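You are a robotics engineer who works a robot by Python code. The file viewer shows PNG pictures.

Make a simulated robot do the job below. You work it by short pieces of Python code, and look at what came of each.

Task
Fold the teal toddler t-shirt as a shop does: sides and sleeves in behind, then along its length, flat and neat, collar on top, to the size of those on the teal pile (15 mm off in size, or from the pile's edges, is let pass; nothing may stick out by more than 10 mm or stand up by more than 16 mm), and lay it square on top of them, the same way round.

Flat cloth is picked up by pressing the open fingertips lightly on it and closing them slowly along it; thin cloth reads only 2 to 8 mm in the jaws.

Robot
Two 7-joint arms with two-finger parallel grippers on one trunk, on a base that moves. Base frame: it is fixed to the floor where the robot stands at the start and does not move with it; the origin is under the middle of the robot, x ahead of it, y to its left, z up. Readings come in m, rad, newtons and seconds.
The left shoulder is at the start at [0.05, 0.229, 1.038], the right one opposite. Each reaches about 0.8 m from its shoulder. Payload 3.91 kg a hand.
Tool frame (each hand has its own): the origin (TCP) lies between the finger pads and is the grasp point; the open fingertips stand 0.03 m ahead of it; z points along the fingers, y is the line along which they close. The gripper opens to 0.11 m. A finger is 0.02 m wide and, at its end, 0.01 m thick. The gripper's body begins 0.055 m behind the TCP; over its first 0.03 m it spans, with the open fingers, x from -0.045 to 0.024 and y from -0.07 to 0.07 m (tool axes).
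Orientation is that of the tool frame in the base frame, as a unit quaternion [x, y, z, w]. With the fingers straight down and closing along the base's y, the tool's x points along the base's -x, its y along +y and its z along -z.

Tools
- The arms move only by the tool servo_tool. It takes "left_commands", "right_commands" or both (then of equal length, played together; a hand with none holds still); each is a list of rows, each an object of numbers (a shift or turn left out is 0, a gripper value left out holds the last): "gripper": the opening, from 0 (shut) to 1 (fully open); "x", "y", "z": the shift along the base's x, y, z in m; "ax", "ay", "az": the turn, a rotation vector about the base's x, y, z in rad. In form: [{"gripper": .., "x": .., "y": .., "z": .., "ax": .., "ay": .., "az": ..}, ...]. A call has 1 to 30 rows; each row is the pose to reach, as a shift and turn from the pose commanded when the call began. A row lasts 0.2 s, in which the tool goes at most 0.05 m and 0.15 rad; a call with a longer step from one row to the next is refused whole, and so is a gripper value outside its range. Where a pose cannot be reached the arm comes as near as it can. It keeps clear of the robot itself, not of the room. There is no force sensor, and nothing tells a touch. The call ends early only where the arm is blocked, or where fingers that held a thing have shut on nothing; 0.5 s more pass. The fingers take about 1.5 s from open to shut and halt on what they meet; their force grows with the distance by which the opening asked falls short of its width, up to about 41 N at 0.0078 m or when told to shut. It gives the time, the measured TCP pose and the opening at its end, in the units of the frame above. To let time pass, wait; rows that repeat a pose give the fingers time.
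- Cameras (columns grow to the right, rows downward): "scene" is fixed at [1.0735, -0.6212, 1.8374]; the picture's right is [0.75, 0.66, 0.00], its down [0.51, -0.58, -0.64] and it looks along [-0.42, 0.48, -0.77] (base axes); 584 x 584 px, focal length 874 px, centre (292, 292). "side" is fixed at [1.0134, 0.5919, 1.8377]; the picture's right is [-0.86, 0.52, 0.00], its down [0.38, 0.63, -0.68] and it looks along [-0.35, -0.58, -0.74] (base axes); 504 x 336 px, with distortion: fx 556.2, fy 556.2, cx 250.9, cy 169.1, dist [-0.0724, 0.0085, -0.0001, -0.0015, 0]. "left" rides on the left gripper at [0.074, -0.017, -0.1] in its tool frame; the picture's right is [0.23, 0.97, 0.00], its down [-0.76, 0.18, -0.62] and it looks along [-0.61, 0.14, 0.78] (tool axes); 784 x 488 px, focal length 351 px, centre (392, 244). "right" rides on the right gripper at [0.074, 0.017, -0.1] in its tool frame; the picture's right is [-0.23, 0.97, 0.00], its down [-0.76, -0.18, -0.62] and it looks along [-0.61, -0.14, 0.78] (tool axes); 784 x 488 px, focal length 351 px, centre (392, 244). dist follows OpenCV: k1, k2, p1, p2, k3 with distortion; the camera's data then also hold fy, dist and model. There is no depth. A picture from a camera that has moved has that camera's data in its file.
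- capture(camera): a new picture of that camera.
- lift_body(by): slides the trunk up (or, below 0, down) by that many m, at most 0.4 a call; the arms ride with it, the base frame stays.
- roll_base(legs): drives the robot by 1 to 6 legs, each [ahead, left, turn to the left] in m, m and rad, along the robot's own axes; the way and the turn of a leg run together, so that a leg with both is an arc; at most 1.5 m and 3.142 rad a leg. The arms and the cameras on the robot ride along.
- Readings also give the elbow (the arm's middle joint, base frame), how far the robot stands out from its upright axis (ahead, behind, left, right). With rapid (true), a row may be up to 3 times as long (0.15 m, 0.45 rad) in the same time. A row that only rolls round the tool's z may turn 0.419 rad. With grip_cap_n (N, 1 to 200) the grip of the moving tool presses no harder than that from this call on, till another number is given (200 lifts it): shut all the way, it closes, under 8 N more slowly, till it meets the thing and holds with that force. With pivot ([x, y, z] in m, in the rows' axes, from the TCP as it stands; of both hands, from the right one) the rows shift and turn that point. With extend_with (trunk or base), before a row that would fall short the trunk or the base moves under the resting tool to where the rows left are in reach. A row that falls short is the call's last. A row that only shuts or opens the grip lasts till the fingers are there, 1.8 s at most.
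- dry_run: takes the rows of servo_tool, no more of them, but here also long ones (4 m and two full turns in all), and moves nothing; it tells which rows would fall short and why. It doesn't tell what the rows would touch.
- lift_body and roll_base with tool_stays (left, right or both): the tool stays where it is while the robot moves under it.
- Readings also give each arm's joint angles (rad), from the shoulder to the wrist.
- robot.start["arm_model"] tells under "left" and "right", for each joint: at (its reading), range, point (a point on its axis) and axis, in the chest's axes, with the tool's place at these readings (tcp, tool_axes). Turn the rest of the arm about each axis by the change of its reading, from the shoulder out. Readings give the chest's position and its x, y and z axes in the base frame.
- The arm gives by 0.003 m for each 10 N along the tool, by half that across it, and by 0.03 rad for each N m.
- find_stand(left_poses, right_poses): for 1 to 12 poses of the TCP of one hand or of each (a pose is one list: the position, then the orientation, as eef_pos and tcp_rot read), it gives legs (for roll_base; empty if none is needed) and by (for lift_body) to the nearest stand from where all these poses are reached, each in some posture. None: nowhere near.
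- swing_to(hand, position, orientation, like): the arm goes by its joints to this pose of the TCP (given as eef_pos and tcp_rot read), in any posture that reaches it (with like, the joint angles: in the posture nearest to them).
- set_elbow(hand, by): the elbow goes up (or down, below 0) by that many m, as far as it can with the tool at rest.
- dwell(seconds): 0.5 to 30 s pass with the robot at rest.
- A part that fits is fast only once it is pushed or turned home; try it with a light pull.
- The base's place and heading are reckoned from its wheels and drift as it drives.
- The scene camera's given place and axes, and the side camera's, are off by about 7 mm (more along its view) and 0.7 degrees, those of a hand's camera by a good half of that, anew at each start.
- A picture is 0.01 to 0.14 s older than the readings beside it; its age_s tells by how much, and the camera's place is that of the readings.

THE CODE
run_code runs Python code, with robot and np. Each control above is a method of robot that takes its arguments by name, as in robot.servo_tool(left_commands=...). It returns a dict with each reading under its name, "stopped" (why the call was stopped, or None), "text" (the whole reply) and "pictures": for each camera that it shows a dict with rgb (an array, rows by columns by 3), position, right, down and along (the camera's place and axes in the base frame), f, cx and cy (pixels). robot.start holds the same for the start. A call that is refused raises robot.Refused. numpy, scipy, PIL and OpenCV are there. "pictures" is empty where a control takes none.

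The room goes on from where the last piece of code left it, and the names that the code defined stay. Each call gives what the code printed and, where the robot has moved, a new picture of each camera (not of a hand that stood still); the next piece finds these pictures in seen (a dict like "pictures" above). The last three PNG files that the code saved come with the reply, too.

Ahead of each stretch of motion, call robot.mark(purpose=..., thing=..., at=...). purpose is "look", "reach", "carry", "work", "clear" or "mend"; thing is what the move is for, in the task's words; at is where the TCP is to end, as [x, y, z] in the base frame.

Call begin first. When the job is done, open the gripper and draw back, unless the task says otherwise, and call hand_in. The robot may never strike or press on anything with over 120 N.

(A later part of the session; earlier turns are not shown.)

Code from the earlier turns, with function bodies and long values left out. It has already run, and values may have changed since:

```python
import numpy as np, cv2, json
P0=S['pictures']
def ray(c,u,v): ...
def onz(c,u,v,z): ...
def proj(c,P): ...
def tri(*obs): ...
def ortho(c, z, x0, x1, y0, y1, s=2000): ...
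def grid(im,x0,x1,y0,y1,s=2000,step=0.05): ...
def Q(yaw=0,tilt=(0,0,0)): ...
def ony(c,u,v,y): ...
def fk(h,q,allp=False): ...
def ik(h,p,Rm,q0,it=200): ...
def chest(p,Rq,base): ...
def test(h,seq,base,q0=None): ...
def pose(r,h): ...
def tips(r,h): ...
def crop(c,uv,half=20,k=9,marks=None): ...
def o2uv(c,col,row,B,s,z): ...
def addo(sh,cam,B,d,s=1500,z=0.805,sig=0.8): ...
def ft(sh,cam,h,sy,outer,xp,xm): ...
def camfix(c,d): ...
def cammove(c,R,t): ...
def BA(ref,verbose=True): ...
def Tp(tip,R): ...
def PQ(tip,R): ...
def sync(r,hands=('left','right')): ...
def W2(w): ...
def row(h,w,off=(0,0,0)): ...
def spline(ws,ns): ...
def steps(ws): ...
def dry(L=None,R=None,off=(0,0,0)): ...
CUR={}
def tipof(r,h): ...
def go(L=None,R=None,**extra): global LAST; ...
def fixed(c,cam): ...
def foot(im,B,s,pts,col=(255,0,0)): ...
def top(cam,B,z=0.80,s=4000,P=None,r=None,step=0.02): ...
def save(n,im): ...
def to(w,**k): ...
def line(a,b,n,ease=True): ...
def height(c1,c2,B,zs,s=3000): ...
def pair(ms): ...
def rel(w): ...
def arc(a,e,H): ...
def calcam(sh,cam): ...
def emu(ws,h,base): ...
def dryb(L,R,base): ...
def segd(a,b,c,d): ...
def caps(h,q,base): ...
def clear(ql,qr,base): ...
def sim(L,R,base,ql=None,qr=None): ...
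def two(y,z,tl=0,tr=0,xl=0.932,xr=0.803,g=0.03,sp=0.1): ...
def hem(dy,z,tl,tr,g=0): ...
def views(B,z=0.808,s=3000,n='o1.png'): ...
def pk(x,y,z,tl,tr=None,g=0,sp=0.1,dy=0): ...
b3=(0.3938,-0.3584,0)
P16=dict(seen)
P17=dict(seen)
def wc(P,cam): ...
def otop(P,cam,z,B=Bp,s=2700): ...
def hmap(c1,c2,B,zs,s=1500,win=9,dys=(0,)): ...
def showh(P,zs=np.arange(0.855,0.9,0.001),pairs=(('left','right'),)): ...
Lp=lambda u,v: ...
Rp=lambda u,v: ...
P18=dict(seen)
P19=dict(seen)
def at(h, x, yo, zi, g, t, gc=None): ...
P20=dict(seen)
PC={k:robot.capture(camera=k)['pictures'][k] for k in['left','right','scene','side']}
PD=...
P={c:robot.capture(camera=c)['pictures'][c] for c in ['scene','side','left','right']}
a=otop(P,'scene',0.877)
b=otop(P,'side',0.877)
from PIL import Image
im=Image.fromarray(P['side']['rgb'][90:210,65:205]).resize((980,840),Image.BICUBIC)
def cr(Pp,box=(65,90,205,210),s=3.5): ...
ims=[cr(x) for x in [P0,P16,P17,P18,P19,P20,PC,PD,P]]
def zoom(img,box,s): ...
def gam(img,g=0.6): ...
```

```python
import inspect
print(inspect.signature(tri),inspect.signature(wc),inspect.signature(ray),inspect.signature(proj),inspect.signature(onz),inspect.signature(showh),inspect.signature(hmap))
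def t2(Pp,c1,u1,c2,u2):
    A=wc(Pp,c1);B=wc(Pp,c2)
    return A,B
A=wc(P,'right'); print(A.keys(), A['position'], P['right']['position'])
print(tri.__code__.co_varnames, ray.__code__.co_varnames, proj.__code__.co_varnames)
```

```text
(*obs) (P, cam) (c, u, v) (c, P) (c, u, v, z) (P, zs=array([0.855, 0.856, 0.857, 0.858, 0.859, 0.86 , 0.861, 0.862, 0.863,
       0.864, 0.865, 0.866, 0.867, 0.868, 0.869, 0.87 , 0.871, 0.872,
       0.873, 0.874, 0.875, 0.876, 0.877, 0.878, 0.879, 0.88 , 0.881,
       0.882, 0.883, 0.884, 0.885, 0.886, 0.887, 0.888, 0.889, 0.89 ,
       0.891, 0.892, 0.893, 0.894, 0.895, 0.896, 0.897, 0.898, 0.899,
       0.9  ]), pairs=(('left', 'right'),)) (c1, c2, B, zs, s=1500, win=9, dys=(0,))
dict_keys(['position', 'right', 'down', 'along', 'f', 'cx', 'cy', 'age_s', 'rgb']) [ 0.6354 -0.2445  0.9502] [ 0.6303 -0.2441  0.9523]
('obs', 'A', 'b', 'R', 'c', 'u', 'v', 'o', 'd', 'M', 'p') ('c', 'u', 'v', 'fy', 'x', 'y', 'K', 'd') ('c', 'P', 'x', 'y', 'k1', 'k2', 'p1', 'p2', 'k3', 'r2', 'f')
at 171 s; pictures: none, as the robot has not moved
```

```python
print('near sh', tri((wc(P,'right'),203,77),(wc(P,'side'),148.5,108.5)))
print('far sh', tri((wc(P,'left'),535,87),(wc(P,'side'),82.9,132.4)))
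print('P16 near sh', tri((wc(P16,'right'),180+150/3.5,10+(1130-840)/3.5),(wc(P16,'side'),65+(803-490)/3.5,90+85/3.5)))
print('P16 far sh', tri((wc(P16,'left'),230+1028/3.5,40+(1008-840)/3.5),(wc(P16,'side'),65+(567-490)/3.5,90+143/3.5)))
print('pile near sh', tri((wc(P,'right'),180+220/3.5,10+225/3.5),(wc(P0,'side'),65+293/3.5,90+93/3.5)))
print('pile far sh', tri((wc(P,'left'),230+915/3.5,40+155/3.5),(wc(P0,'side'),65+85/3.5,90+168/3.5)))
# comb corners by scene/side
save('a.png',zoom(P['scene']['rgb'],(90,470,330,584),5))
save('b.png',zoom(P['side']['rgb'],(75,95,175,175),10))
```

```text
near sh (array([ 0.6806, -0.4933,  0.8779]), [0.0014651755393076706, 0.0014651755393078774])
far sh (array([ 0.8591, -0.4965,  0.8762]), [0.0009942724676452576, 0.000994272467645561])
P16 near sh (array([ 0.6781, -0.4601,  0.882 ]), [0.0015797123848379747, 0.0015797123848379764])
P16 far sh (array([ 0.8457, -0.5088,  0.8651]), [0.001593572319156901, 0.0015935723191566123])
pile near sh (array([ 0.6869, -0.4854,  0.8579]), [0.0007854473000629526, 0.0007854473000628125])
pile far sh (array([ 0.8467, -0.5023,  0.8454]), [0.0013252720706165434, 0.0013252720706165614])
at 171 s; pictures: a.png, b.png
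```

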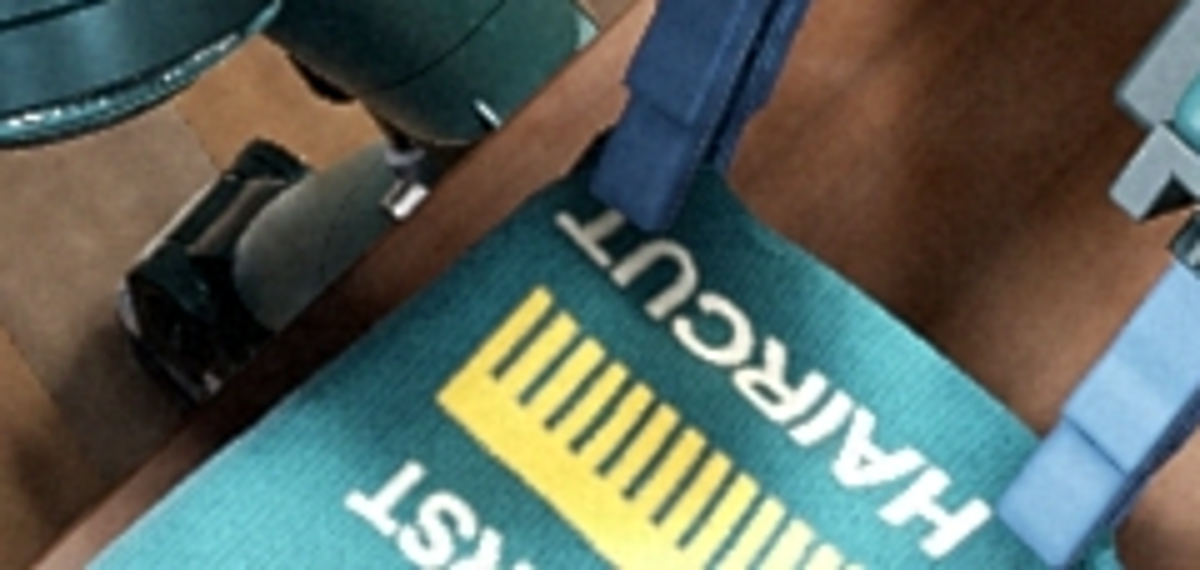

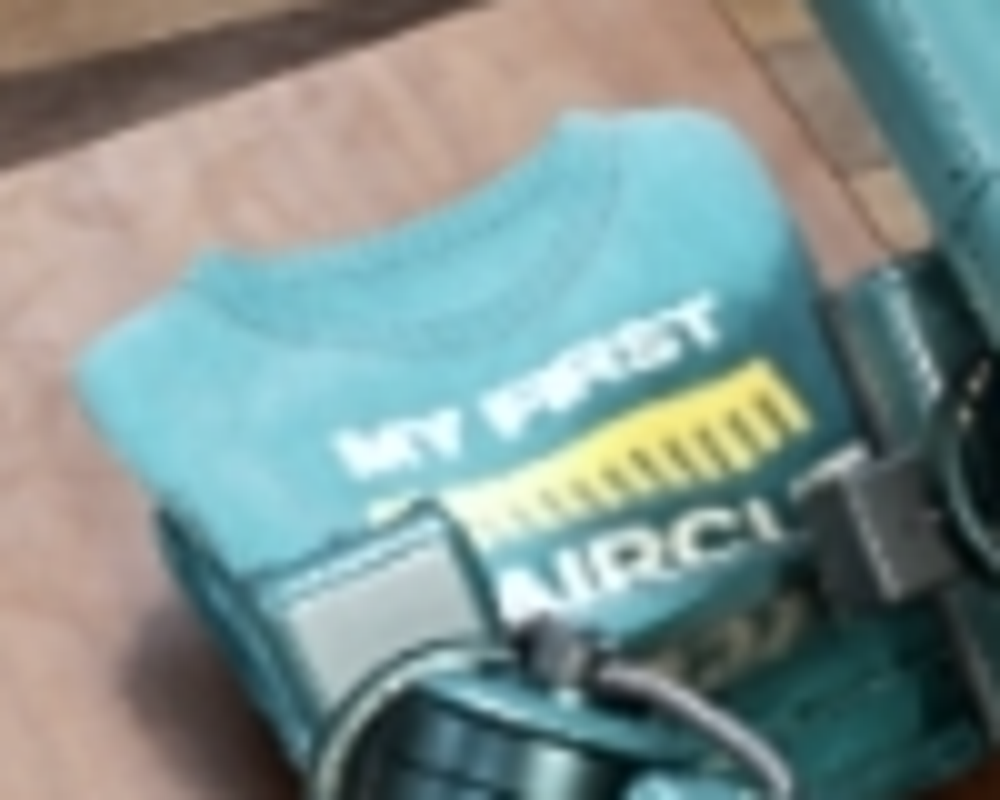

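```python
cs=wc(P,'side')
for u,v in [(78,119),(105,112),(133,101)]:
    for y in (-0.585,-0.60,-0.61):
        o,d=ray(cs,u,v) if isinstance(ray(cs,u,v),tuple) else (np.array(cs['position']),ray(cs,u,v))
        p=o+d*(y-o[1])/d[1]; print((u,v),np.round(p,3))
print('P16 hem corner near', [np.round(onz(wc(P16,'right'),180+160/3.5,10+(1085-840)/3.5,z),4) for z in (0.86,0.865,0.87)])
print('P16 hem corner far', [np.round(onz(wc(P16,'left'),230+965/3.5,40+(985-840)/3.5,z),4) for z in (0.85,0.855,0.86,0.865)])
save('a.png',np.hstack([otop(P19,'left',0.868),otop(P19,'right',0.868)]))
```

```text
(78, 119) [ 0.849 -0.585  0.848]
(78, 119) [ 0.847 -0.6    0.836]
(78, 119) [ 0.846 -0.61   0.827]
(105, 112) [ 0.775 -0.585  0.839]
(105, 112) [ 0.772 -0.6    0.826]
(105, 112) [ 0.77  -0.61   0.817]
(133, 101) [ 0.693 -0.585  0.841]
(133, 101) [ 0.689 -0.6    0.828]
(133, 101) [ 0.686 -0.61   0.82 ]
P16 hem corner near [array([ 0.6834, -0.5153,  0.86  ]), array([ 0.6802, -0.5   ,  0.865 ]), array([ 0.6771, -0.4846,  0.87  ])]
P16 hem corner far [array([ 0.8424, -0.5091,  0.85  ]), array([ 0.8463, -0.4933,  0.855 ]), array([ 0.8502, -0.4776,  0.86  ]), array([ 0.8541, -0.4619,  0.865 ])]
at 171 s; pictures: a.png
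```

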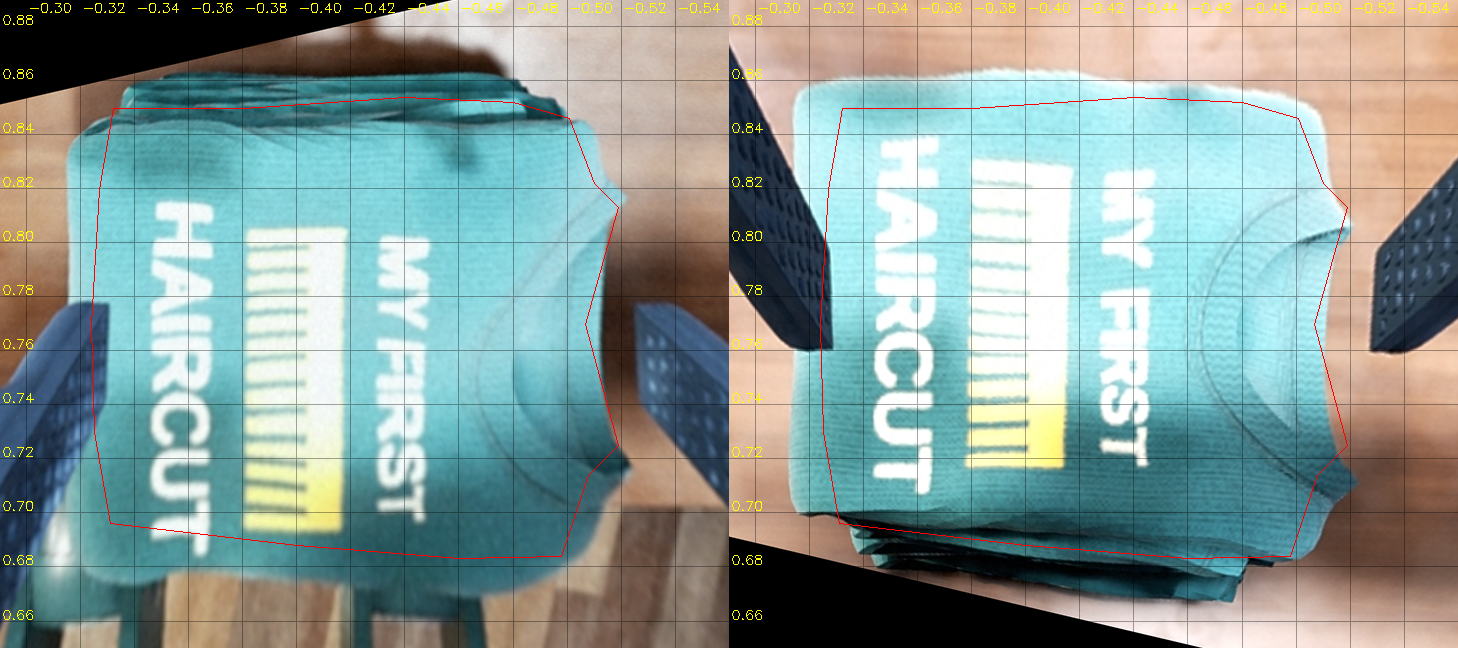

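```python
from PIL import ImageDraw
def drawc(Pp,cam,box,s,pts,g=0.6):
    im=Image.fromarray(zoom(gam(Pp[cam]['rgb'],g),box,s)); d=ImageDraw.Draw(im)
    c=wc(Pp,cam)
    for p,lab in pts:
        u,v=np.ravel(proj(c,np.array(p)))[:2]
        x=(u-box[0])*s;y=(v-box[1])*s
        d.ellipse([x-3,y-3,x+3,y+3],fill='red'); d.text((x+4,y-12),lab,fill='red')
    return np.array(im)
ptsn=[((0.688,y,0.862),'%.0f'%(-y*1000)) for y in (-0.36,-0.38,-0.40,-0.42,-0.44,-0.46,-0.48,-0.50,-0.52)]
ptsf=[((0.85,y,0.86),'%.0f'%(-y*1000)) for y in (-0.36,-0.38,-0.40,-0.42,-0.44,-0.46,-0.48,-0.50,-0.52)]
save('a.png',drawc(P,'right',(190,40,410,190),6,ptsn,0.45))
save('b.png',drawc(P,'left',(360,50,560,180),6,ptsf,1.0))
```

```text
at 171 s; pictures: a.png, b.png
```

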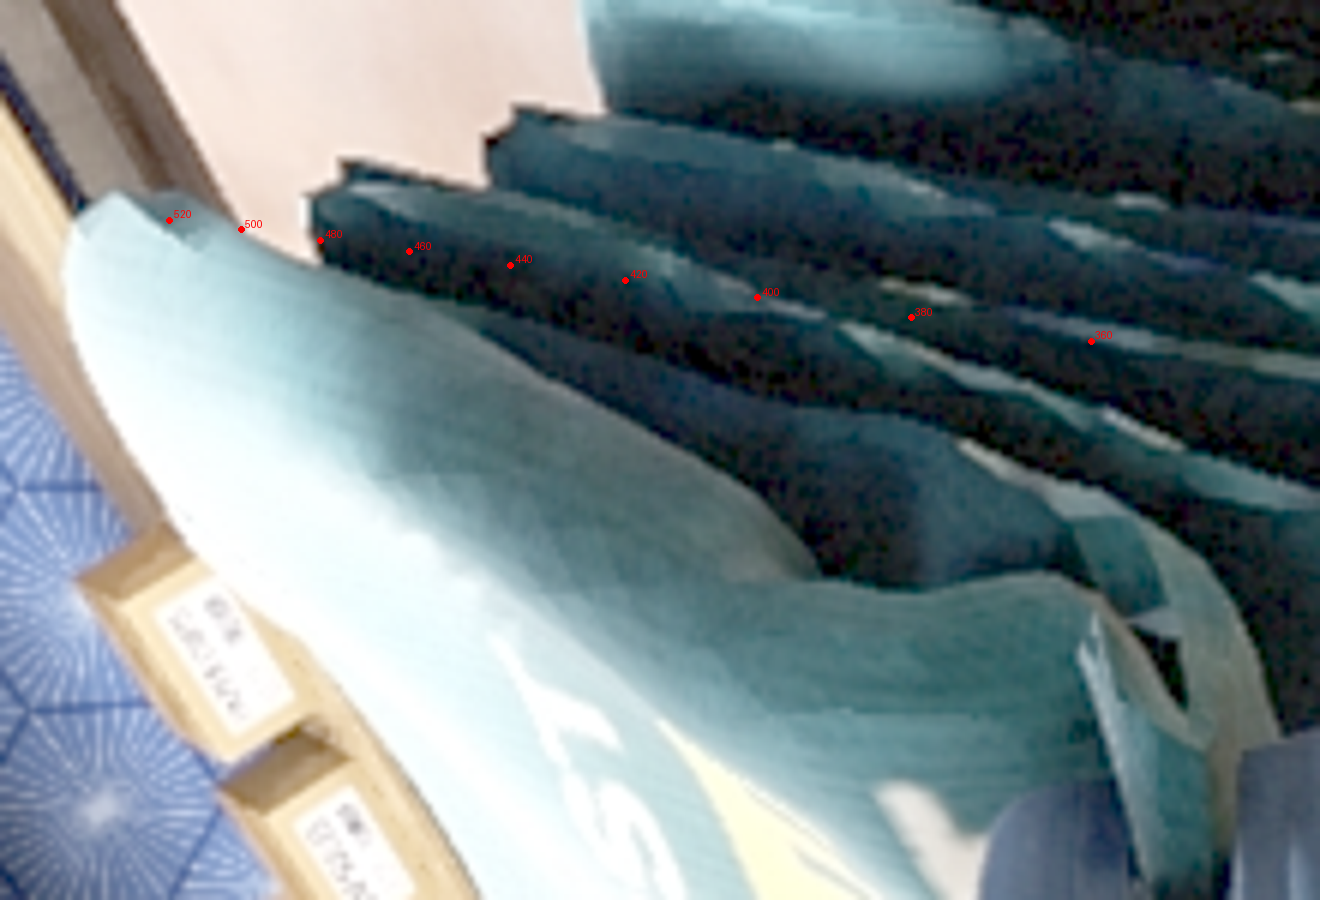

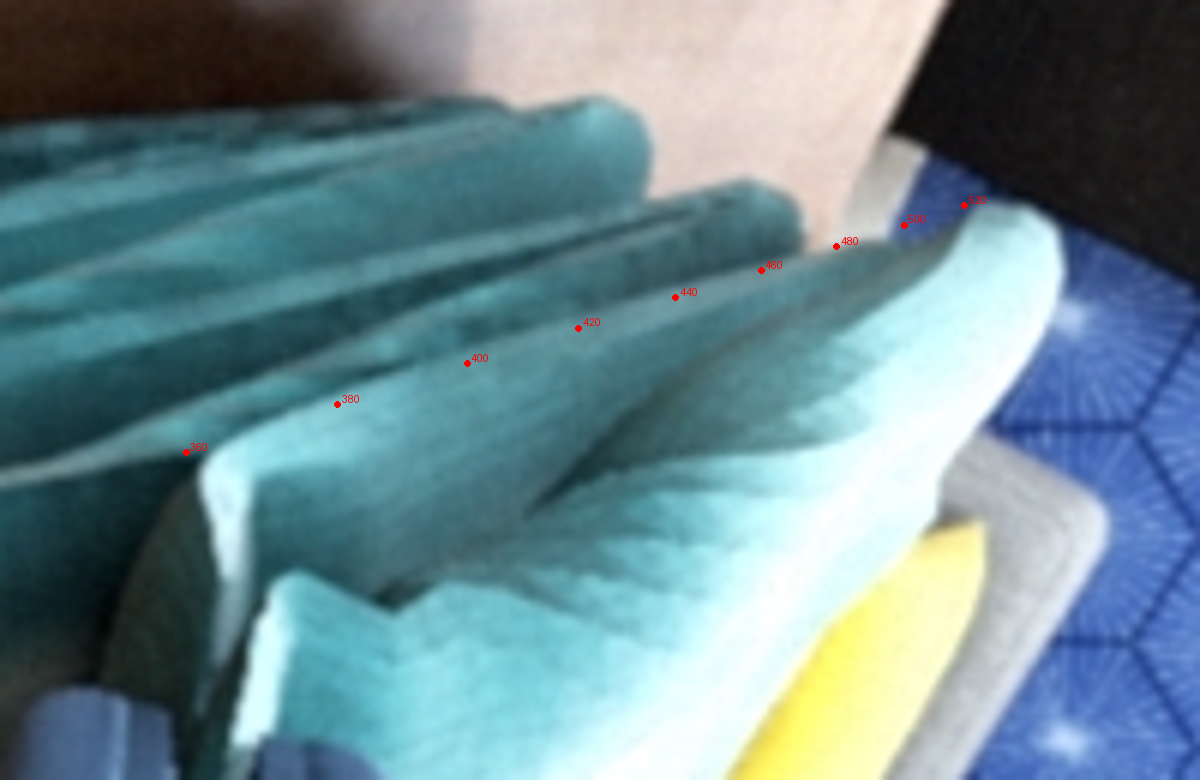

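```python
x=0.7755;y0=-0.339
w3=[(CUR['left'],CUR['right']),pk(x,y0,0.8725,-0.92,-0.78),pk(x,y0,0.874,-0.92,-0.78,g=0.02),pk(x,y0+0.022,0.881,-0.82,-0.66,g=0.024),pk(x,y0+0.038,0.905,-0.66,-0.5,g=0.03),pk(x,-0.31,0.95,-0.45,-0.3,g=0.05),pk(x,-0.38,0.975,-0.25,-0.15,g=0.07,sp=0.12)]
ns=[3,4,4,3,3,5]
L=spline([w[0] for w in w3],ns); R=spline([w[1] for w in w3],ns)
for l,r_ in zip(L,R): print(np.round(l,4),np.round(r_,4))
print(robot.dry_run(left_commands=[row('left',w) for w in L],right_commands=[row('right',w) for w in R])['text'])
s=sim(L,R,b3)
```

```text
[ 0.8365 -0.3406  0.8738  3.1366 -0.92    0.1     0.    ] [ 0.715  -0.3426  0.8768 -0.005  -0.7906 -0.1     0.    ]
[ 0.8363 -0.3388  0.8718  3.1366 -0.92    0.1     0.    ] [ 0.7148 -0.3408  0.8748 -0.005  -0.7831 -0.1     0.    ]
[ 0.8362 -0.338   0.871   3.1366 -0.92    0.1     0.    ] [ 0.7148 -0.34    0.874  -0.005  -0.78   -0.1     0.    ]
[ 0.8362 -0.338   0.8711  3.1366 -0.92    0.1     0.0028] [ 0.7148 -0.34    0.8741 -0.005  -0.78   -0.1     0.0028]
[ 0.8362 -0.338   0.8714  3.1366 -0.92    0.1     0.0092] [ 0.7148 -0.34    0.8744 -0.005  -0.78   -0.1     0.0092]
[ 0.8362 -0.338   0.8719  3.1366 -0.92    0.1     0.0159] [ 0.7148 -0.34    0.8749 -0.005  -0.78   -0.1     0.0159]
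[ 0.8362 -0.338   0.8725  3.1366 -0.92    0.1     0.02  ] [ 0.7148 -0.34    0.8755 -0.005  -0.78   -0.1     0.02  ]
[ 0.8362 -0.3356  0.8734  3.1366 -0.9109  0.1     0.0213] [ 0.7148 -0.3376  0.8764 -0.005  -0.7685 -0.1     0.0213]
[ 0.8362 -0.3297  0.8748  3.1366 -0.8873  0.1     0.0222] [ 0.7148 -0.3317  0.8778 -0.005  -0.7395 -0.1     0.0222]
[ 0.8362 -0.3225  0.8769  3.1366 -0.8551  0.1     0.0229] [ 0.7148 -0.3245  0.8799 -0.005  -0.7006 -0.1     0.0229]
[ 0.8362 -0.316   0.8795  3.1366 -0.82    0.1     0.024 ] [ 0.7148 -0.318   0.8825 -0.005  -0.66   -0.1     0.024 ]
[ 0.8362 -0.3094  0.8847  3.1366 -0.7766  0.1     0.0255] [ 0.7148 -0.3114  0.8877 -0.005  -0.6144 -0.1     0.0255]
[ 0.8362 -0.3029  0.8933  3.1366 -0.7207  0.1     0.0274] [ 0.7148 -0.3049  0.8963 -0.005  -0.5592 -0.1     0.0274]
[ 0.8362 -0.3     0.9035  3.1366 -0.66    0.1     0.03  ] [ 0.7148 -0.302   0.9065 -0.005  -0.5    -0.1     0.03  ]
[ 0.8362 -0.3013  0.9181  3.1366 -0.5902  0.1     0.0354] [ 0.7148 -0.3033  0.9211 -0.005  -0.4313 -0.1     0.0354]
[ 0.8362 -0.3046  0.9357  3.1366 -0.5141  0.1     0.0432] [ 0.7148 -0.3066  0.9387 -0.005  -0.3577 -0.1     0.0432]
[ 0.8362 -0.309   0.9485  3.1366 -0.45    0.1     0.05  ] [ 0.7148 -0.311   0.9515 -0.005  -0.3    -0.1     0.05  ]
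[ 0.8362 -0.3159  0.9561  3.1366 -0.3993  0.101   0.055 ] [ 0.7148 -0.3179  0.9591 -0.005  -0.2582 -0.101   0.055 ]
[ 0.8362 -0.327   0.9629  3.1366 -0.3523  0.1039  0.0596] [ 0.7148 -0.329   0.9659 -0.005  -0.2198 -0.1039  0.0596]
[ 0.8362 -0.3416  0.9685  3.1366 -0.3107  0.1083  0.0637] [ 0.7148 -0.3436  0.9715 -0.005  -0.1874 -0.1083  0.0637]
[ 0.8362 -0.3591  0.9722  3.1366 -0.2761  0.1138  0.0672] [ 0.7148 -0.3611  0.9752 -0.005  -0.1633 -0.1138  0.0672]
[ 0.8362 -0.379   0.9735  3.1366 -0.25    0.12    0.07  ] [ 0.7148 -0.381   0.9765 -0.005  -0.15   -0.12    0.07  ]
every row is in reach
[ 0.837 -0.341  0.874] err 0.000 0.000 (np.float64(0.039), 'wrist', 'wrist') [ 1.52  0.78 -1.6   1.78 -0.9   0.85  0.69] [ 2.05 -0.37 -1.96  1.5  -1.06  1.88 -1.49]
[ 0.836 -0.339  0.872] err 0.000 0.000 (np.float64(0.039), 'wrist', 'wrist') [ 1.51  0.79 -1.6   1.78 -0.9   0.85  0.69] [ 2.04 -0.37 -1.96  1.5  -1.07  1.88 -1.48]
[ 0.836 -0.338  0.871] err 0.000 0.000 (np.float64(0.039), 'wrist', 'wrist') [ 1.51  0.79 -1.6   1.78 -0.89  0.85  0.68] [ 2.03 -0.37 -1.96  1.5  -1.08  1.88 -1.48]
[ 0.836 -0.338  0.871] err 0.000 0.000 (np.float64(0.039), 'wrist', 'wrist') [ 1.51  0.79 -1.6   1.78 -0.89  0.85  0.68] [ 2.03 -0.37 -1.96  1.5  -1.08  1.88 -1.48]
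[ 0.836 -0.338  0.871] err 0.000 0.000 (np.float64(0.039), 'wrist', 'wrist') [ 1.51  0.79 -1.6   1.78 -0.89  0.85  0.68] [ 2.03 -0.37 -1.96  1.5  -1.08  1.88 -1.48]
[ 0.836 -0.338  0.872] err 0.000 0.000 (np.float64(0.039), 'wrist', 'wrist') [ 1.51  0.79 -1.6   1.78 -0.89  0.86  0.69] [ 2.03 -0.37 -1.96  1.5  -1.08  1.88 -1.48]
[ 0.836 -0.338  0.872] err 0.000 0.000 (np.float64(0.039), 'wrist', 'wrist') [ 1.51  0.79 -1.6   1.78 -0.89  0.86  0.69] [ 2.04 -0.37 -1.96  1.5  -1.07  1.88 -1.48]
[ 0.836 -0.336  0.873] err 0.000 0.000 (np.float64(0.04), 'wrist', 'wrist') [ 1.52  0.79 -1.6   1.79 -0.9   0.86  0.69] [ 2.04 -0.37 -1.95  1.5  -1.07  1.88 -1.48]
[ 0.836 -0.33   0.875] err 0.000 0.000 (np.float64(0.04), 'wrist', 'wrist') [ 1.54  0.8  -1.61  1.79 -0.9   0.89  0.71] [ 2.04 -0.37 -1.93  1.49 -1.08  1.87 -1.48]
[ 0.836 -0.322  0.877] err 0.000 0.000 (np.float64(0.04), 'wrist', 'wrist') [ 1.56  0.81 -1.62  1.79 -0.92  0.91  0.72] [ 2.04 -0.36 -1.91  1.49 -1.08  1.85 -1.48]
[ 0.836 -0.316  0.88 ] err 0.000 0.000 (np.float64(0.04), 'wrist', 'wrist') [ 1.59  0.81 -1.63  1.79 -0.93  0.94  0.75] [ 2.05 -0.35 -1.89  1.49 -1.08  1.83 -1.48]
[ 0.836 -0.309  0.885] err 0.000 0.000 (np.float64(0.041), 'wrist', 'wrist') [ 1.63  0.81 -1.64  1.79 -0.94  0.98  0.78] [ 2.06 -0.33 -1.87  1.49 -1.08  1.81 -1.48]
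[ 0.836 -0.303  0.893] err 0.000 0.000 (np.float64(0.041), 'wrist', 'wrist') [ 1.68  0.8  -1.65  1.79 -0.96  1.04  0.82] [ 2.07 -0.31 -1.83  1.5  -1.09  1.79 -1.48]
[ 0.836 -0.3    0.904] err 0.000 0.000 (np.float64(0.04), 'wrist', 'wrist') [ 1.73  0.78 -1.66  1.78 -0.97  1.09  0.86] [ 2.09 -0.27 -1.8   1.53 -1.09  1.77 -1.48]
[ 0.836 -0.301  0.918] err 0.000 0.000 (np.float64(0.04), 'wrist', 'wrist') [ 1.79  0.74 -1.67  1.76 -0.98  1.16  0.92] [ 2.11 -0.21 -1.76  1.58 -1.08  1.74 -1.47]
[ 0.836 -0.305  0.936] err 0.000 0.000 (np.float64(0.04), 'wrist', 'wrist') [ 1.86  0.68 -1.67  1.72 -0.98  1.23  0.97] [ 2.14 -0.14 -1.71  1.63 -1.08  1.71 -1.47]
[ 0.836 -0.309  0.948] err 0.000 0.000 (np.float64(0.04), 'wrist', 'wrist') [ 1.9   0.63 -1.68  1.69 -0.98  1.29  1.01] [ 2.15 -0.08 -1.68  1.67 -1.07  1.69 -1.48]
[ 0.836 -0.316  0.956] err 0.000 0.000 (np.float64(0.04), 'wrist', 'wrist') [ 1.93  0.58 -1.68  1.65 -0.98  1.33  1.04] [ 2.16 -0.02 -1.66  1.71 -1.07  1.68 -1.47]
[ 0.836 -0.327  0.963] err 0.000 0.000 (np.float64(0.041), 'wrist', 'wrist') [ 1.96  0.51 -1.69  1.61 -0.97  1.37  1.07] [ 2.16  0.04 -1.64  1.76 -1.08  1.66 -1.47]
[ 0.836 -0.342  0.968] err 0.000 0.000 (np.float64(0.042), 'wrist', 'wrist') [ 1.98  0.44 -1.69  1.56 -0.97  1.4   1.09] [ 2.17  0.11 -1.63  1.82 -1.08  1.64 -1.48]
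[ 0.836 -0.359  0.972] err 0.000 0.000 (np.float64(0.044), 'wrist', 'wrist') [ 1.99  0.37 -1.69  1.5  -0.96  1.43  1.11] [ 2.17  0.19 -1.62  1.89 -1.08  1.63 -1.48]
[ 0.836 -0.379  0.974] err 0.000 0.000 (np.float64(0.047), 'wrist', 'wrist') [ 2.    0.29 -1.69  1.44 -0.95  1.45  1.13] [ 2.18  0.26 -1.61  1.95 -1.09  1.63 -1.49]
at 171 s; pictures: scene, side
```

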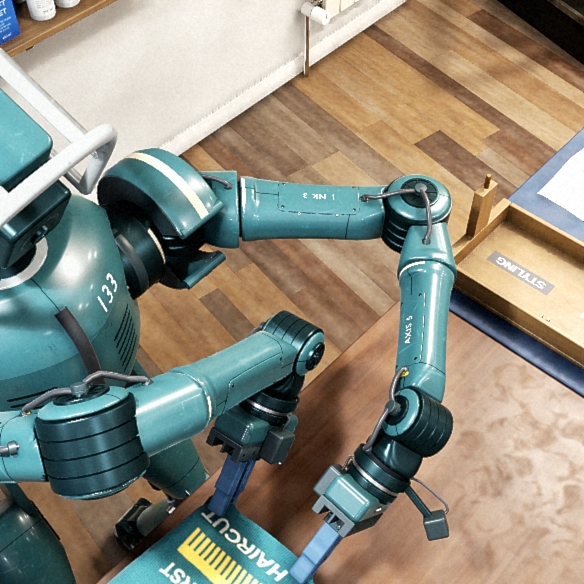

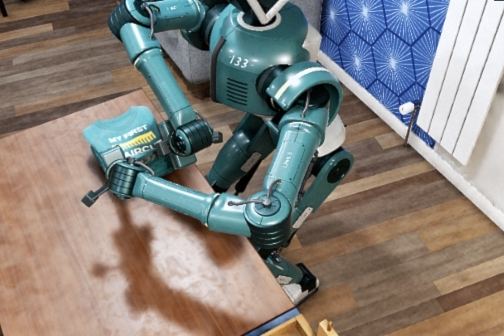

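```python
w3[-1]=pk(0.771,-0.41,0.97,-0.12,-0.08,g=0.11,sp=0.12)
ns=[3,4,4,3,3,7]
L=spline([w[0] for w in w3],ns); R=spline([w[1] for w in w3],ns)
t=robot.dry_run(left_commands=[row('left',w) for w in L],right_commands=[row('right',w) for w in R])['text']; print(t)
if 'every row' in t:
    robot.mark(purpose="clear",thing="teal toddler t-shirt",at=[0.771,-0.41,1.0])
    r=go(L,R)
    P21={c:robot.capture(camera=c)['pictures'][c] for c in ['scene','side','left','right']}
    save('a.png',np.hstack([otop(P21,'left',0.88),otop(P21,'right',0.88)]))
    save('b.png',np.hstack([otop(P21,'scene',0.88),otop(P21,'side',0.88)]))
```

```text
every row is in reach
left tip [ 0.831  -0.4099  0.9681] err mm [-0.5 -1.  -0.4] rot [0.004 0.007 0.   ] w 0.1097 q [2.025, 0.108, -1.738, 1.311, -0.946, 1.525, 1.162] elbow [0.7241, -0.116, 1.172]
right tip [ 0.7099 -0.4118  0.9713] err mm [-0.4 -0.7 -0.2] rot [-0.002 -0.002 -0.001] w 0.1095 q [2.208, 0.414, -1.646, 2.084, -1.087, 1.546, -1.513] elbow [0.6801, -0.694, 1.2111]
t 180.8 chest [0.394, -0.3585, 1.0391]
at 181 s; pictures: scene, right, left, side, a.png, b.png
```

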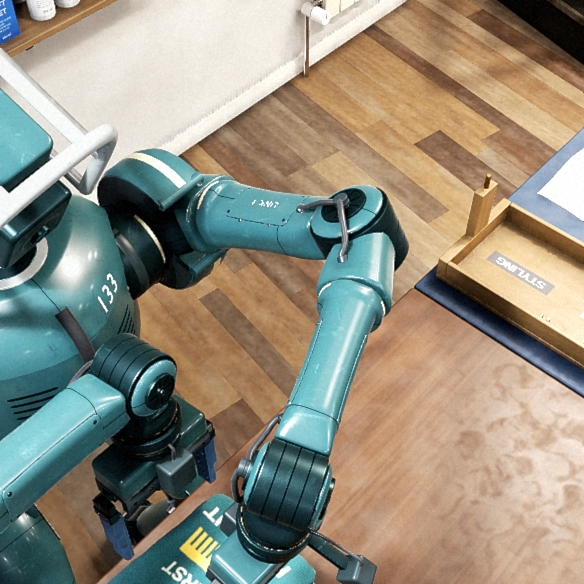

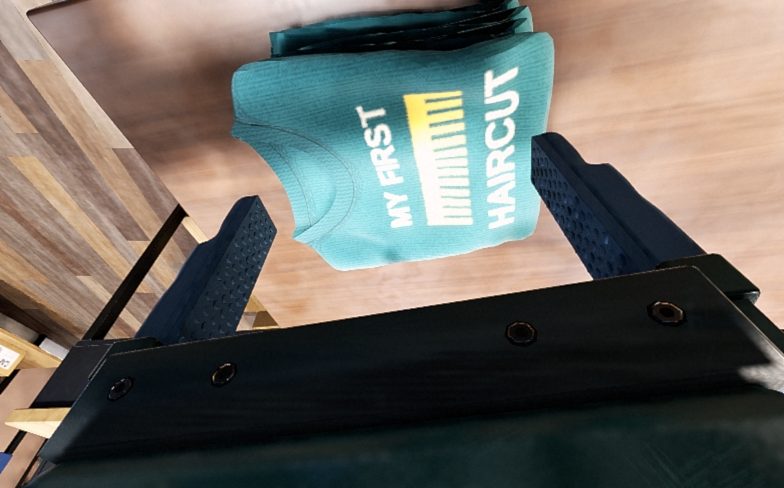

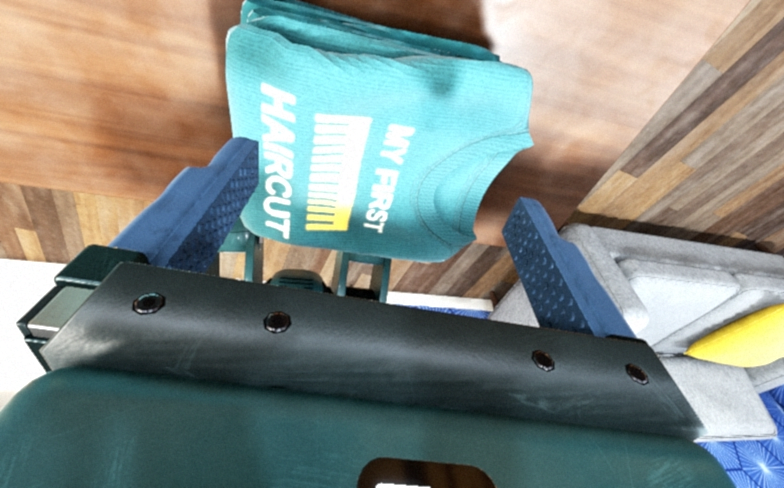

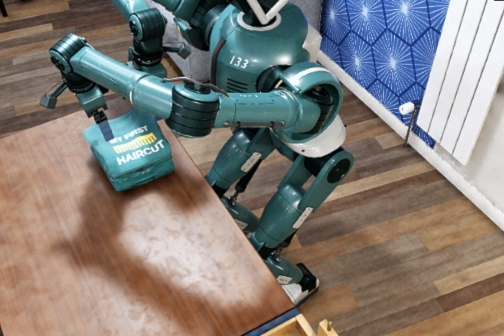

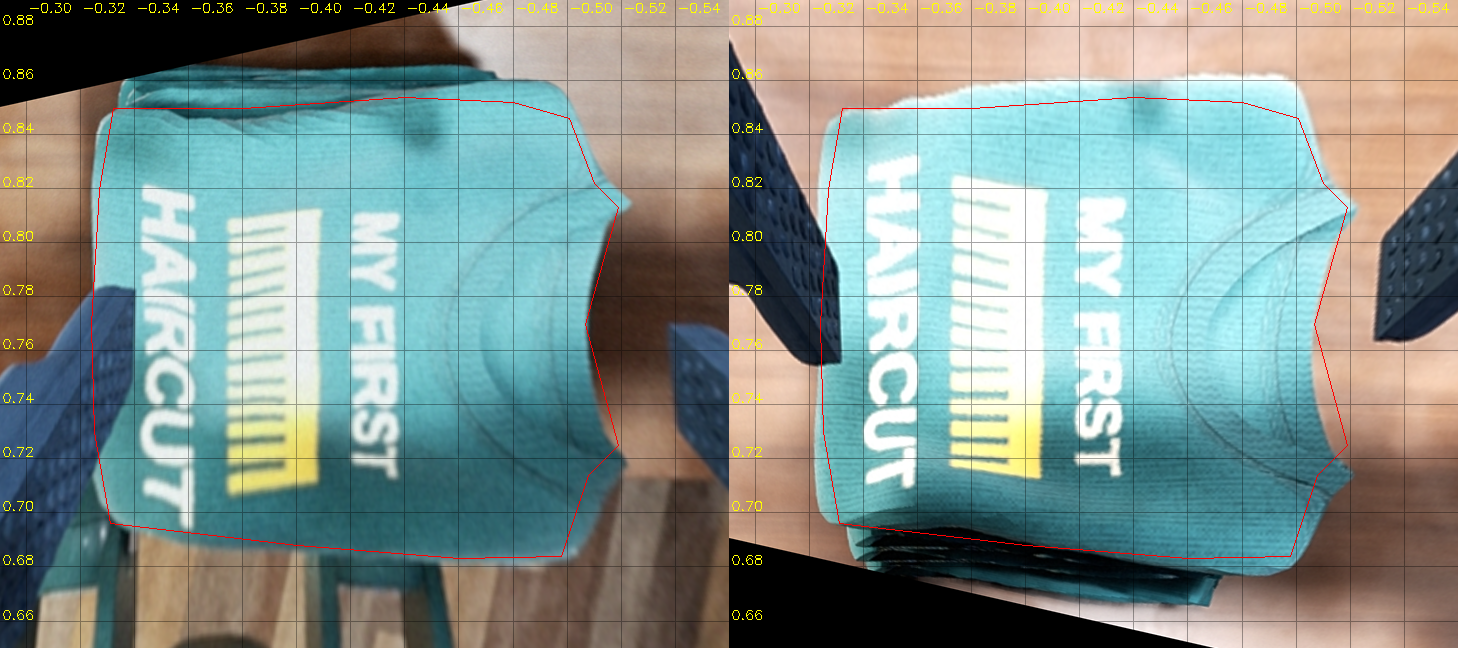

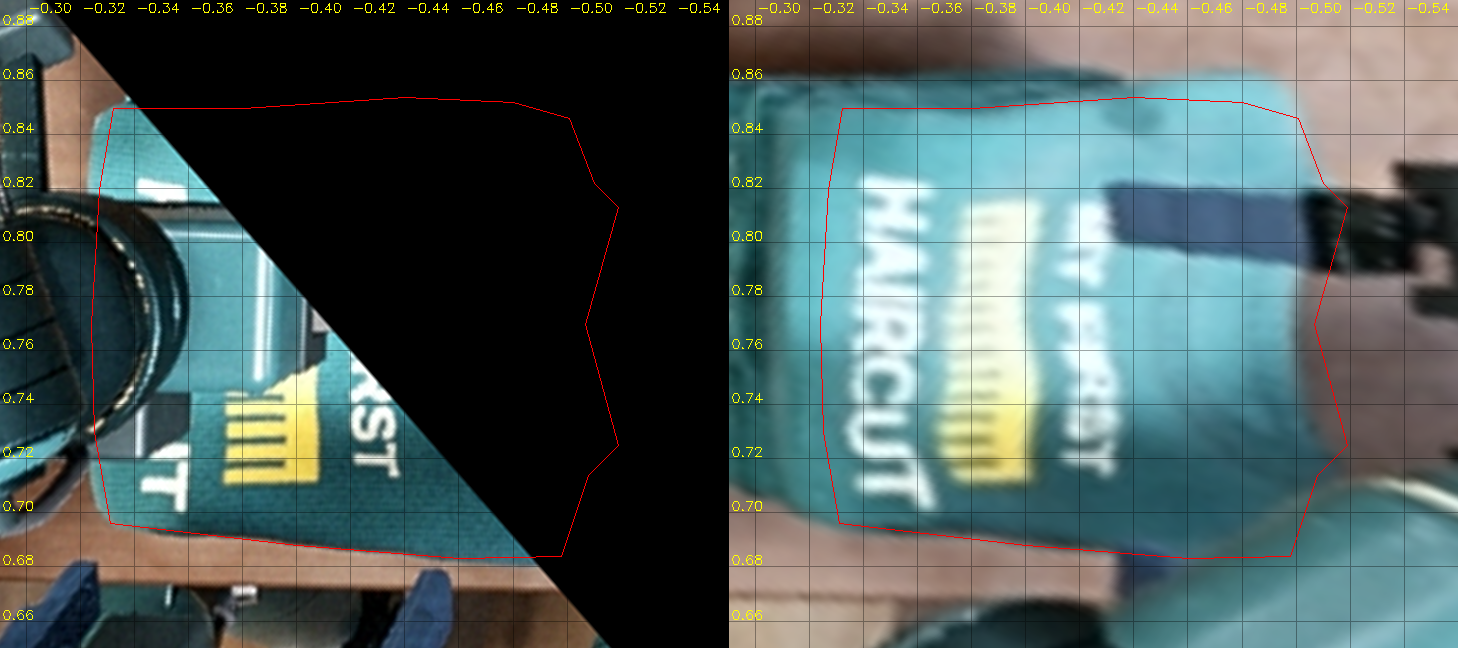

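```python
o=showh(P21,pairs=(('left','right'),('scene','side')))
print(type(o))
save('b.png',zoom(gam(P21['right']['rgb'],0.55),(220,0,570,130),4))
save('c.png',np.vstack([zoom(gam(P21['left']['rgb'],1.0),(215,0,565,130),4),zoom(P21['side']['rgb'],(70,100,210,200),10)]))
```

```text
left right 
  x\y   330  345  360  375  390  405  420  435  450  465  480  495  510
0.840     .    .    .    .    .    .    .    .  887    .    .    .  877
0.825     .  886  889  890  888  886  884  884    .    .    .    .  879
0.810     .  886  888  889    .  886  884  883  883    .  878    .    .
0.795     .  885  897  887    .  887  880  880  869    .  864    .    .
0.780     .  862  886  900    .  880  879  879  879  878  877    .    .
0.765     .  881  883  894    .  880  879  879  879    .    .    .    .
0.750     .  880  882  871  870  882  883  883  870    .    .    .    .
0.735   880  881  881  864  863  880  882  883  883    .    .    .  877
0.720     .  883  884  887    .  881  880  881  881    .    .    .  877
0.705     .    .  890  886    .  882  880  881  880    .    .    .    .
0.690     .    .    .    .    .    .  882  881    .    .    .    .    .
scene side 
  x\y   330  345  360  375  390  405  420  435  450  465  480  495  510
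0.840     .    .    .    .    .    .    .    .    .    .    .    .    .
0.825     .  880  885    .    .    .    .    .    .    .    .    .    .
0.810     .    .    .    .    .    .    .    .    .    .    .    .    .
0.795     .    .    .    .    .    .    .    .    .    .    .    .    .
0.780     .    .    .    .  886    .    .    .    .    .    .    .    .
0.765     .    .    .    .  857    .    .    .    .    .    .    .    .
0.750     .    .    .    .    .    .    .    .    .    .    .    .    .
0.735     .    .    .  876  875  876  877  878  878    .    .    .    .
0.720     .    .    .  878  875  875  876  876    .    .    .    .    .
0.705     .  877  884  884  877  875  875  875    .    .    .    .    .
0.690   872  877  884  883  881  879  879  874    .    .    .    .    .
<class 'NoneType'>
at 181 s; pictures: b.png, c.png
```

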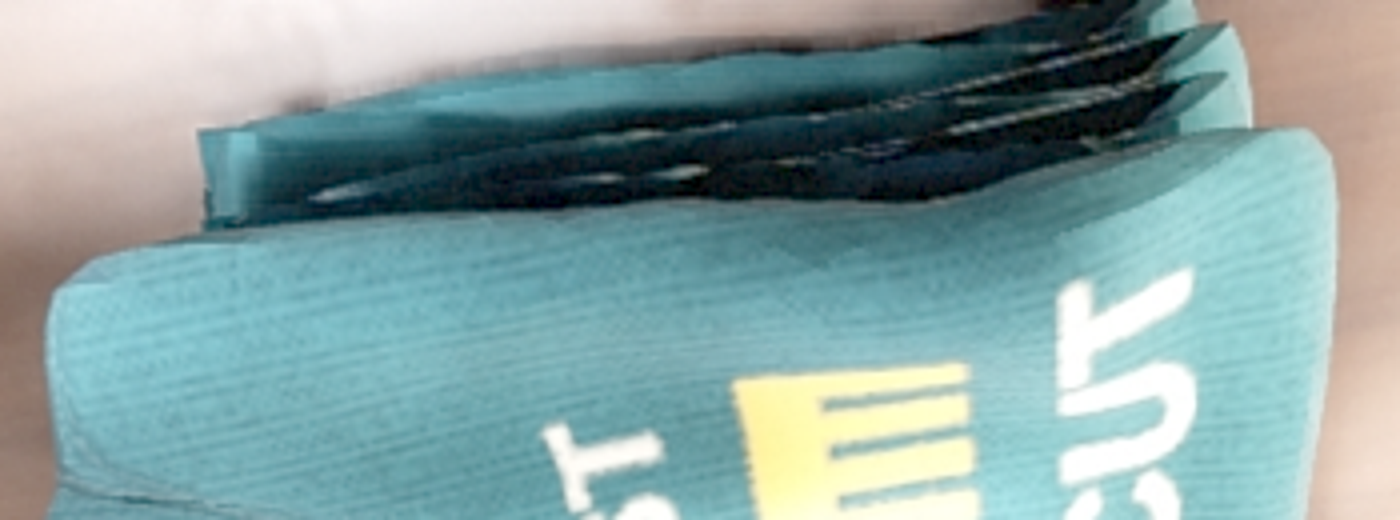

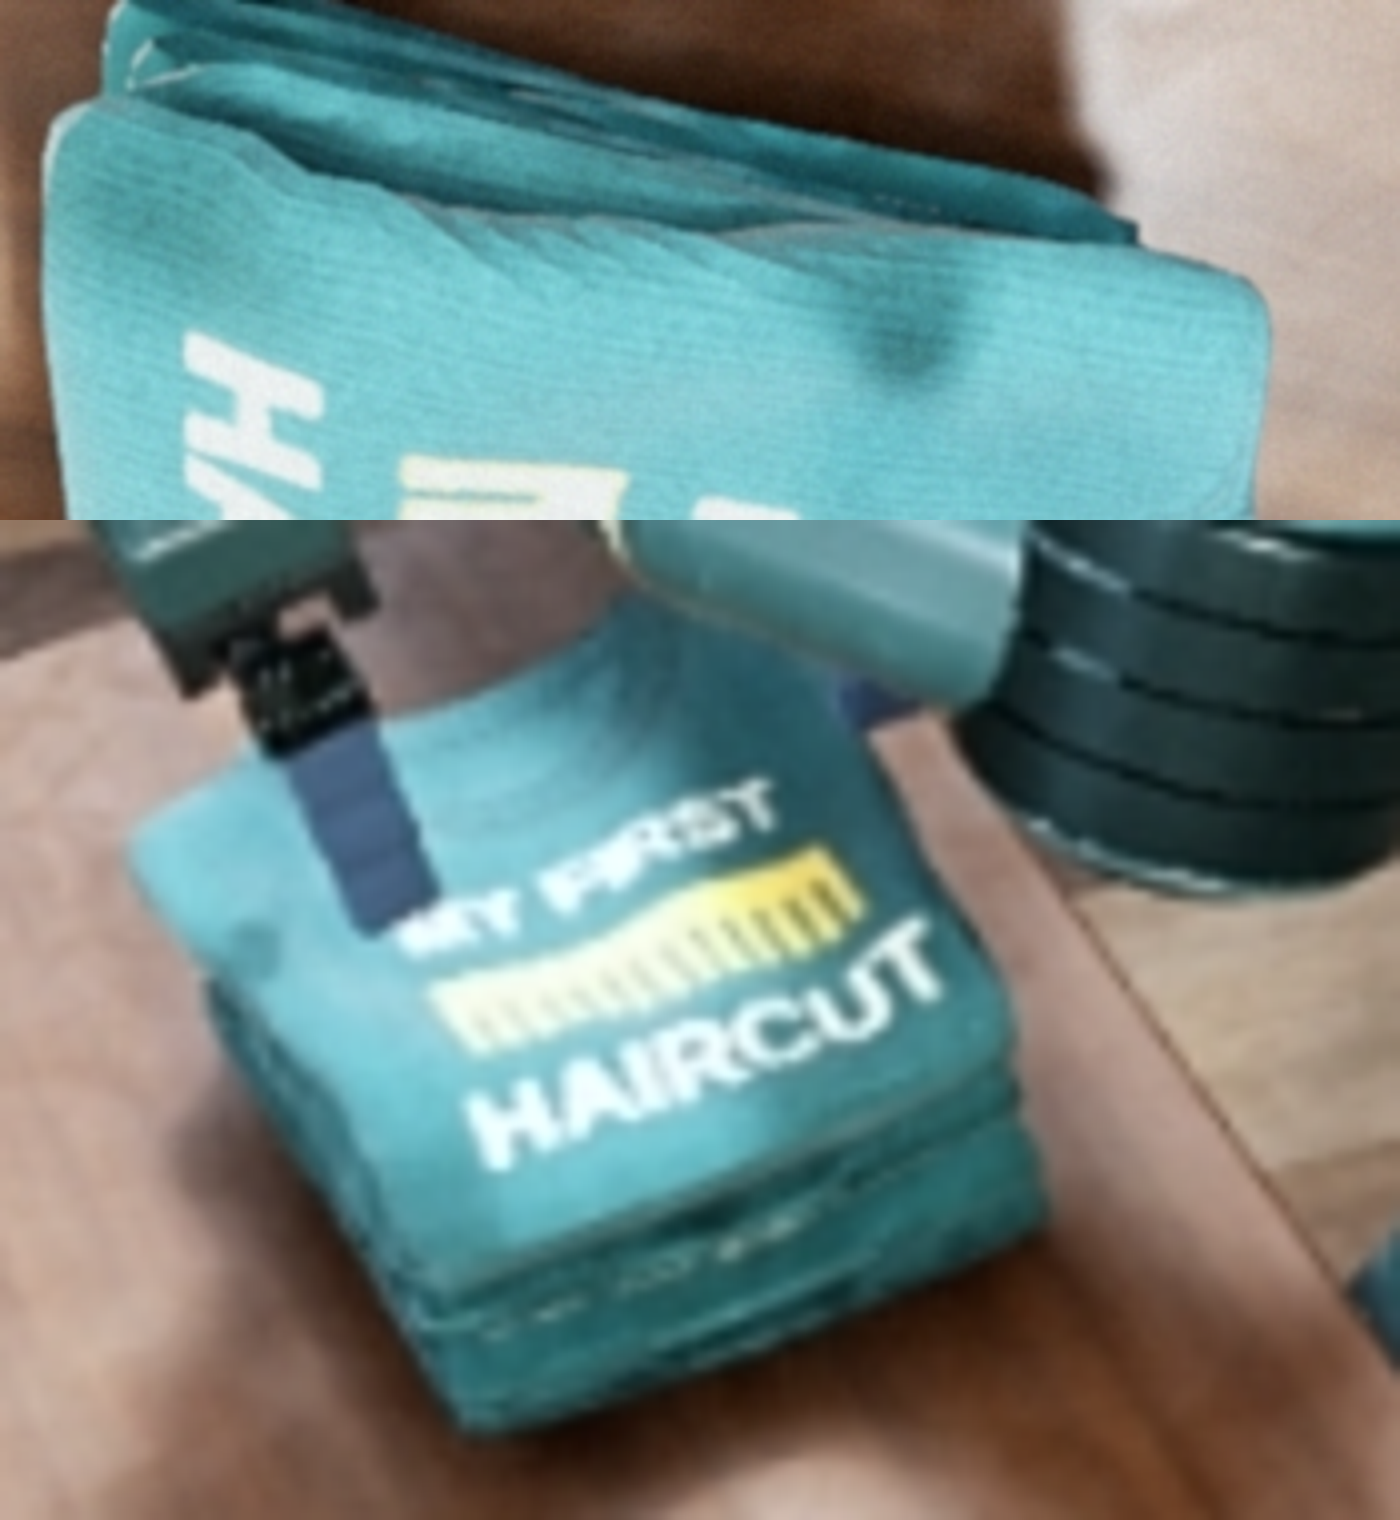

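```python
print(np.round(CUR['left'],4),np.round(CUR['right'],4))
cl=np.array(CUR['left']);cr_=np.array(CUR['right'])
def wp(c,x,y,z,rx,ry,g): return np.array([x,y,z,c[3],rx,ry,g])
Lw=[cl,wp(cl,0.833,-0.402,0.90,-0.02,0.1,0.07),wp(cl,0.833,-0.402,0.872,0,0.1,0.07),wp(cl,0.833,-0.402,0.862,0,0.1,0.07)]
Rw=[cr_,wp(cr_,0.707,-0.407,0.903,-0.02,-0.1,0.07),wp(cr_,0.707,-0.407,0.876,0,-0.1,0.07),wp(cr_,0.707,-0.407,0.866,0,-0.1,0.07)]
L=list(spline(Lw,[4,3,3]));R=list(spline(Rw,[4,3,3]))
L.append(L[-1]);R.append(R[-1])
Lw2=[Lw[-1],wp(cl,0.833,-0.402,0.895,0,0.1,0.07),wp(cl,0.834,-0.44,0.955,0.04,0.11,0.09),wp(cl,0.836,-0.545,1.0,0.15,0.12,0.11)]
Rw2=[Rw[-1],wp(cr_,0.707,-0.407,0.899,0,-0.1,0.07),wp(cr_,0.706,-0.443,0.958,0.04,-0.11,0.09),wp(cr_,0.704,-0.547,1.003,0.15,-0.12,0.11)]
L+=list(spline(Lw2,[3,3,6]));R+=list(spline(Rw2,[3,3,6]))
print(len(L))
print(robot.dry_run(left_commands=[row('left',w) for w in L],right_commands=[row('right',w) for w in R])['text'])
s=sim(L,R,b3)
```

```text
[ 0.8318 -0.409   0.9685  3.1366 -0.12    0.12    0.11  ] [ 0.7103 -0.411   0.9715 -0.005  -0.08   -0.12    0.11  ]
23
left hand would fall short: row 21, 22, 23 (row 21: joint 2 at its end (1 is at the shoulder); short by 0.011 m and 0.017 rad; no clear posture reaches the last pose from here; it does with the base 0.071 m ahead and -0.071 to the left; it does with the tool turned by [-0.367, -0.367, -0.017] rad about the base axes; with extend_with the robot looks for a place from which the rows are in reach)
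[ 0.832 -0.406  0.948] err 0.000 0.000 (np.float64(0.044), 'wrist', 'wrist') [ 2.01  0.1  -1.77  1.34 -0.98  1.5   1.17] [ 2.17  0.42 -1.67  2.12 -1.13  1.49 -1.49]
[ 0.833 -0.404  0.929] err 0.000 0.000 (np.float64(0.043), 'wrist', 'wrist') [ 1.99  0.1  -1.79  1.35 -1.    1.48  1.18] [ 2.14  0.42 -1.7   2.15 -1.17  1.45 -1.47]
[ 0.833 -0.403  0.913] err 0.000 0.000 (np.float64(0.042), 'wrist', 'wrist') [ 1.97  0.09 -1.82  1.37 -1.02  1.47  1.19] [ 2.11  0.42 -1.72  2.17 -1.21  1.41 -1.46]
[ 0.833 -0.402  0.9  ] err 0.000 0.000 (np.float64(0.042), 'wrist', 'wrist') [ 1.96  0.08 -1.84  1.37 -1.04  1.45  1.19] [ 2.09  0.43 -1.74  2.19 -1.25  1.38 -1.44]
[ 0.833 -0.402  0.889] err 0.000 0.000 (np.float64(0.042), 'wrist', 'wrist') [ 1.94  0.07 -1.85  1.38 -1.05  1.44  1.2 ] [ 2.07  0.43 -1.76  2.21 -1.28  1.36 -1.43]
[ 0.833 -0.402  0.879] err 0.000 0.000 (np.float64(0.042), 'wrist', 'wrist') [ 1.93  0.06 -1.86  1.38 -1.06  1.43  1.2 ] [ 2.05  0.43 -1.78  2.22 -1.31  1.34 -1.42]
[ 0.833 -0.402  0.872] err 0.000 0.000 (np.float64(0.042), 'wrist', 'wrist') [ 1.92  0.06 -1.87  1.38 -1.07  1.42  1.2 ] [ 2.04  0.43 -1.79  2.22 -1.33  1.32 -1.41]
[ 0.833 -0.402  0.867] err 0.000 0.000 (np.float64(0.042), 'wrist', 'wrist') [ 1.91  0.06 -1.88  1.38 -1.08  1.41  1.21] [ 2.03  0.43 -1.8   2.23 -1.35  1.31 -1.4 ]
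[ 0.833 -0.402  0.864] err 0.000 0.000 (np.float64(0.042), 'wrist', 'wrist') [ 1.91  0.06 -1.88  1.38 -1.08  1.4   1.21] [ 2.03  0.42 -1.81  2.23 -1.36  1.31 -1.4 ]
[ 0.833 -0.402  0.862] err 0.000 0.000 (np.float64(0.042), 'wrist', 'wrist') [ 1.91  0.06 -1.88  1.38 -1.08  1.4   1.21] [ 2.03  0.42 -1.81  2.23 -1.36  1.31 -1.4 ]
[ 0.833 -0.402  0.862] err 0.000 0.000 (np.float64(0.042), 'wrist', 'wrist') [ 1.91  0.06 -1.88  1.38 -1.08  1.4   1.21] [ 2.03  0.42 -1.81  2.23 -1.36  1.31 -1.4 ]
[ 0.833 -0.402  0.87 ] err 0.000 0.000 (np.float64(0.042), 'wrist', 'wrist') [ 1.92  0.06 -1.87  1.38 -1.07  1.41  1.21] [ 2.04  0.43 -1.8   2.22 -1.34  1.32 -1.41]
[ 0.833 -0.402  0.882] err 0.000 0.000 (np.float64(0.042), 'wrist', 'wrist') [ 1.94  0.06 -1.86  1.37 -1.06  1.43  1.2 ] [ 2.06  0.43 -1.77  2.22 -1.31  1.34 -1.42]
[ 0.833 -0.402  0.895] err 0.000 0.000 (np.float64(0.042), 'wrist', 'wrist') [ 1.96  0.06 -1.85  1.36 -1.05  1.46  1.2 ] [ 2.08  0.44 -1.75  2.2  -1.27  1.36 -1.44]
[ 0.833 -0.409  0.914] err 0.000 0.000 (np.float64(0.043), 'wrist', 'wrist') [ 1.98  0.04 -1.83  1.32 -1.02  1.5   1.19] [ 2.11  0.48 -1.71  2.2  -1.22  1.39 -1.47]
[ 0.834 -0.424  0.937] err 0.000 0.000 (np.float64(0.046), 'wrist', 'wrist') [ 2.01 -0.03 -1.8   1.22 -0.99  1.57  1.17] [ 2.15  0.55 -1.68  2.21 -1.16  1.43 -1.52]
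[ 0.834 -0.44   0.955] err 0.000 0.000 (np.float64(0.048), 'wrist', 'wrist') [ 2.02 -0.1  -1.79  1.11 -0.97  1.63  1.15] [ 2.17  0.62 -1.65  2.22 -1.13  1.46 -1.57]
[ 0.834 -0.455  0.966] err 0.000 0.000 (np.float64(0.05), 'wrist', 'wrist') [ 2.03 -0.18 -1.78  1.   -0.96  1.69  1.13] [ 2.19  0.69 -1.63  2.23 -1.1   1.49 -1.61]
[ 0.835 -0.471  0.977] err 0.000 0.000 (np.float64(0.052), 'wrist', 'wrist') [ 2.04 -0.26 -1.78  0.87 -0.95  1.74  1.1 ] [ 2.2   0.76 -1.61  2.24 -1.08  1.51 -1.65]
[ 0.835 -0.488  0.986] err 0.000 0.000 (np.float64(0.054), 'fore', 'wrist') [ 2.04 -0.36 -1.78  0.71 -0.95  1.81  1.06] [ 2.21  0.83 -1.6   2.25 -1.05  1.54 -1.7 ]
[ 0.835 -0.506  0.993] err 0.062 0.000 (np.float64(0.088), 'fore', 'body') [ 1.97 -0.37 -1.59  0.51 -1.17  1.93  1.03] [ 2.22  0.91 -1.58  2.25 -1.04  1.57 -1.76]
[ 0.836 -0.525  0.998] err 0.141 0.000 (np.float64(0.119), 'fore', 'body') [ 1.97 -0.37 -1.58  0.39 -1.2   1.97  0.99] [ 2.23  0.99 -1.57  2.26 -1.02  1.6  -1.82]
[ 0.836 -0.545  1.   ] err 0.206 0.000 (np.float64(0.155), 'fore', 'body') [ 1.98 -0.37 -1.63  0.26 -1.17  1.98  0.95] [ 2.22  1.08 -1.57  2.26 -1.02  1.62 -1.88]
at 181 s; pictures: scene, side
```

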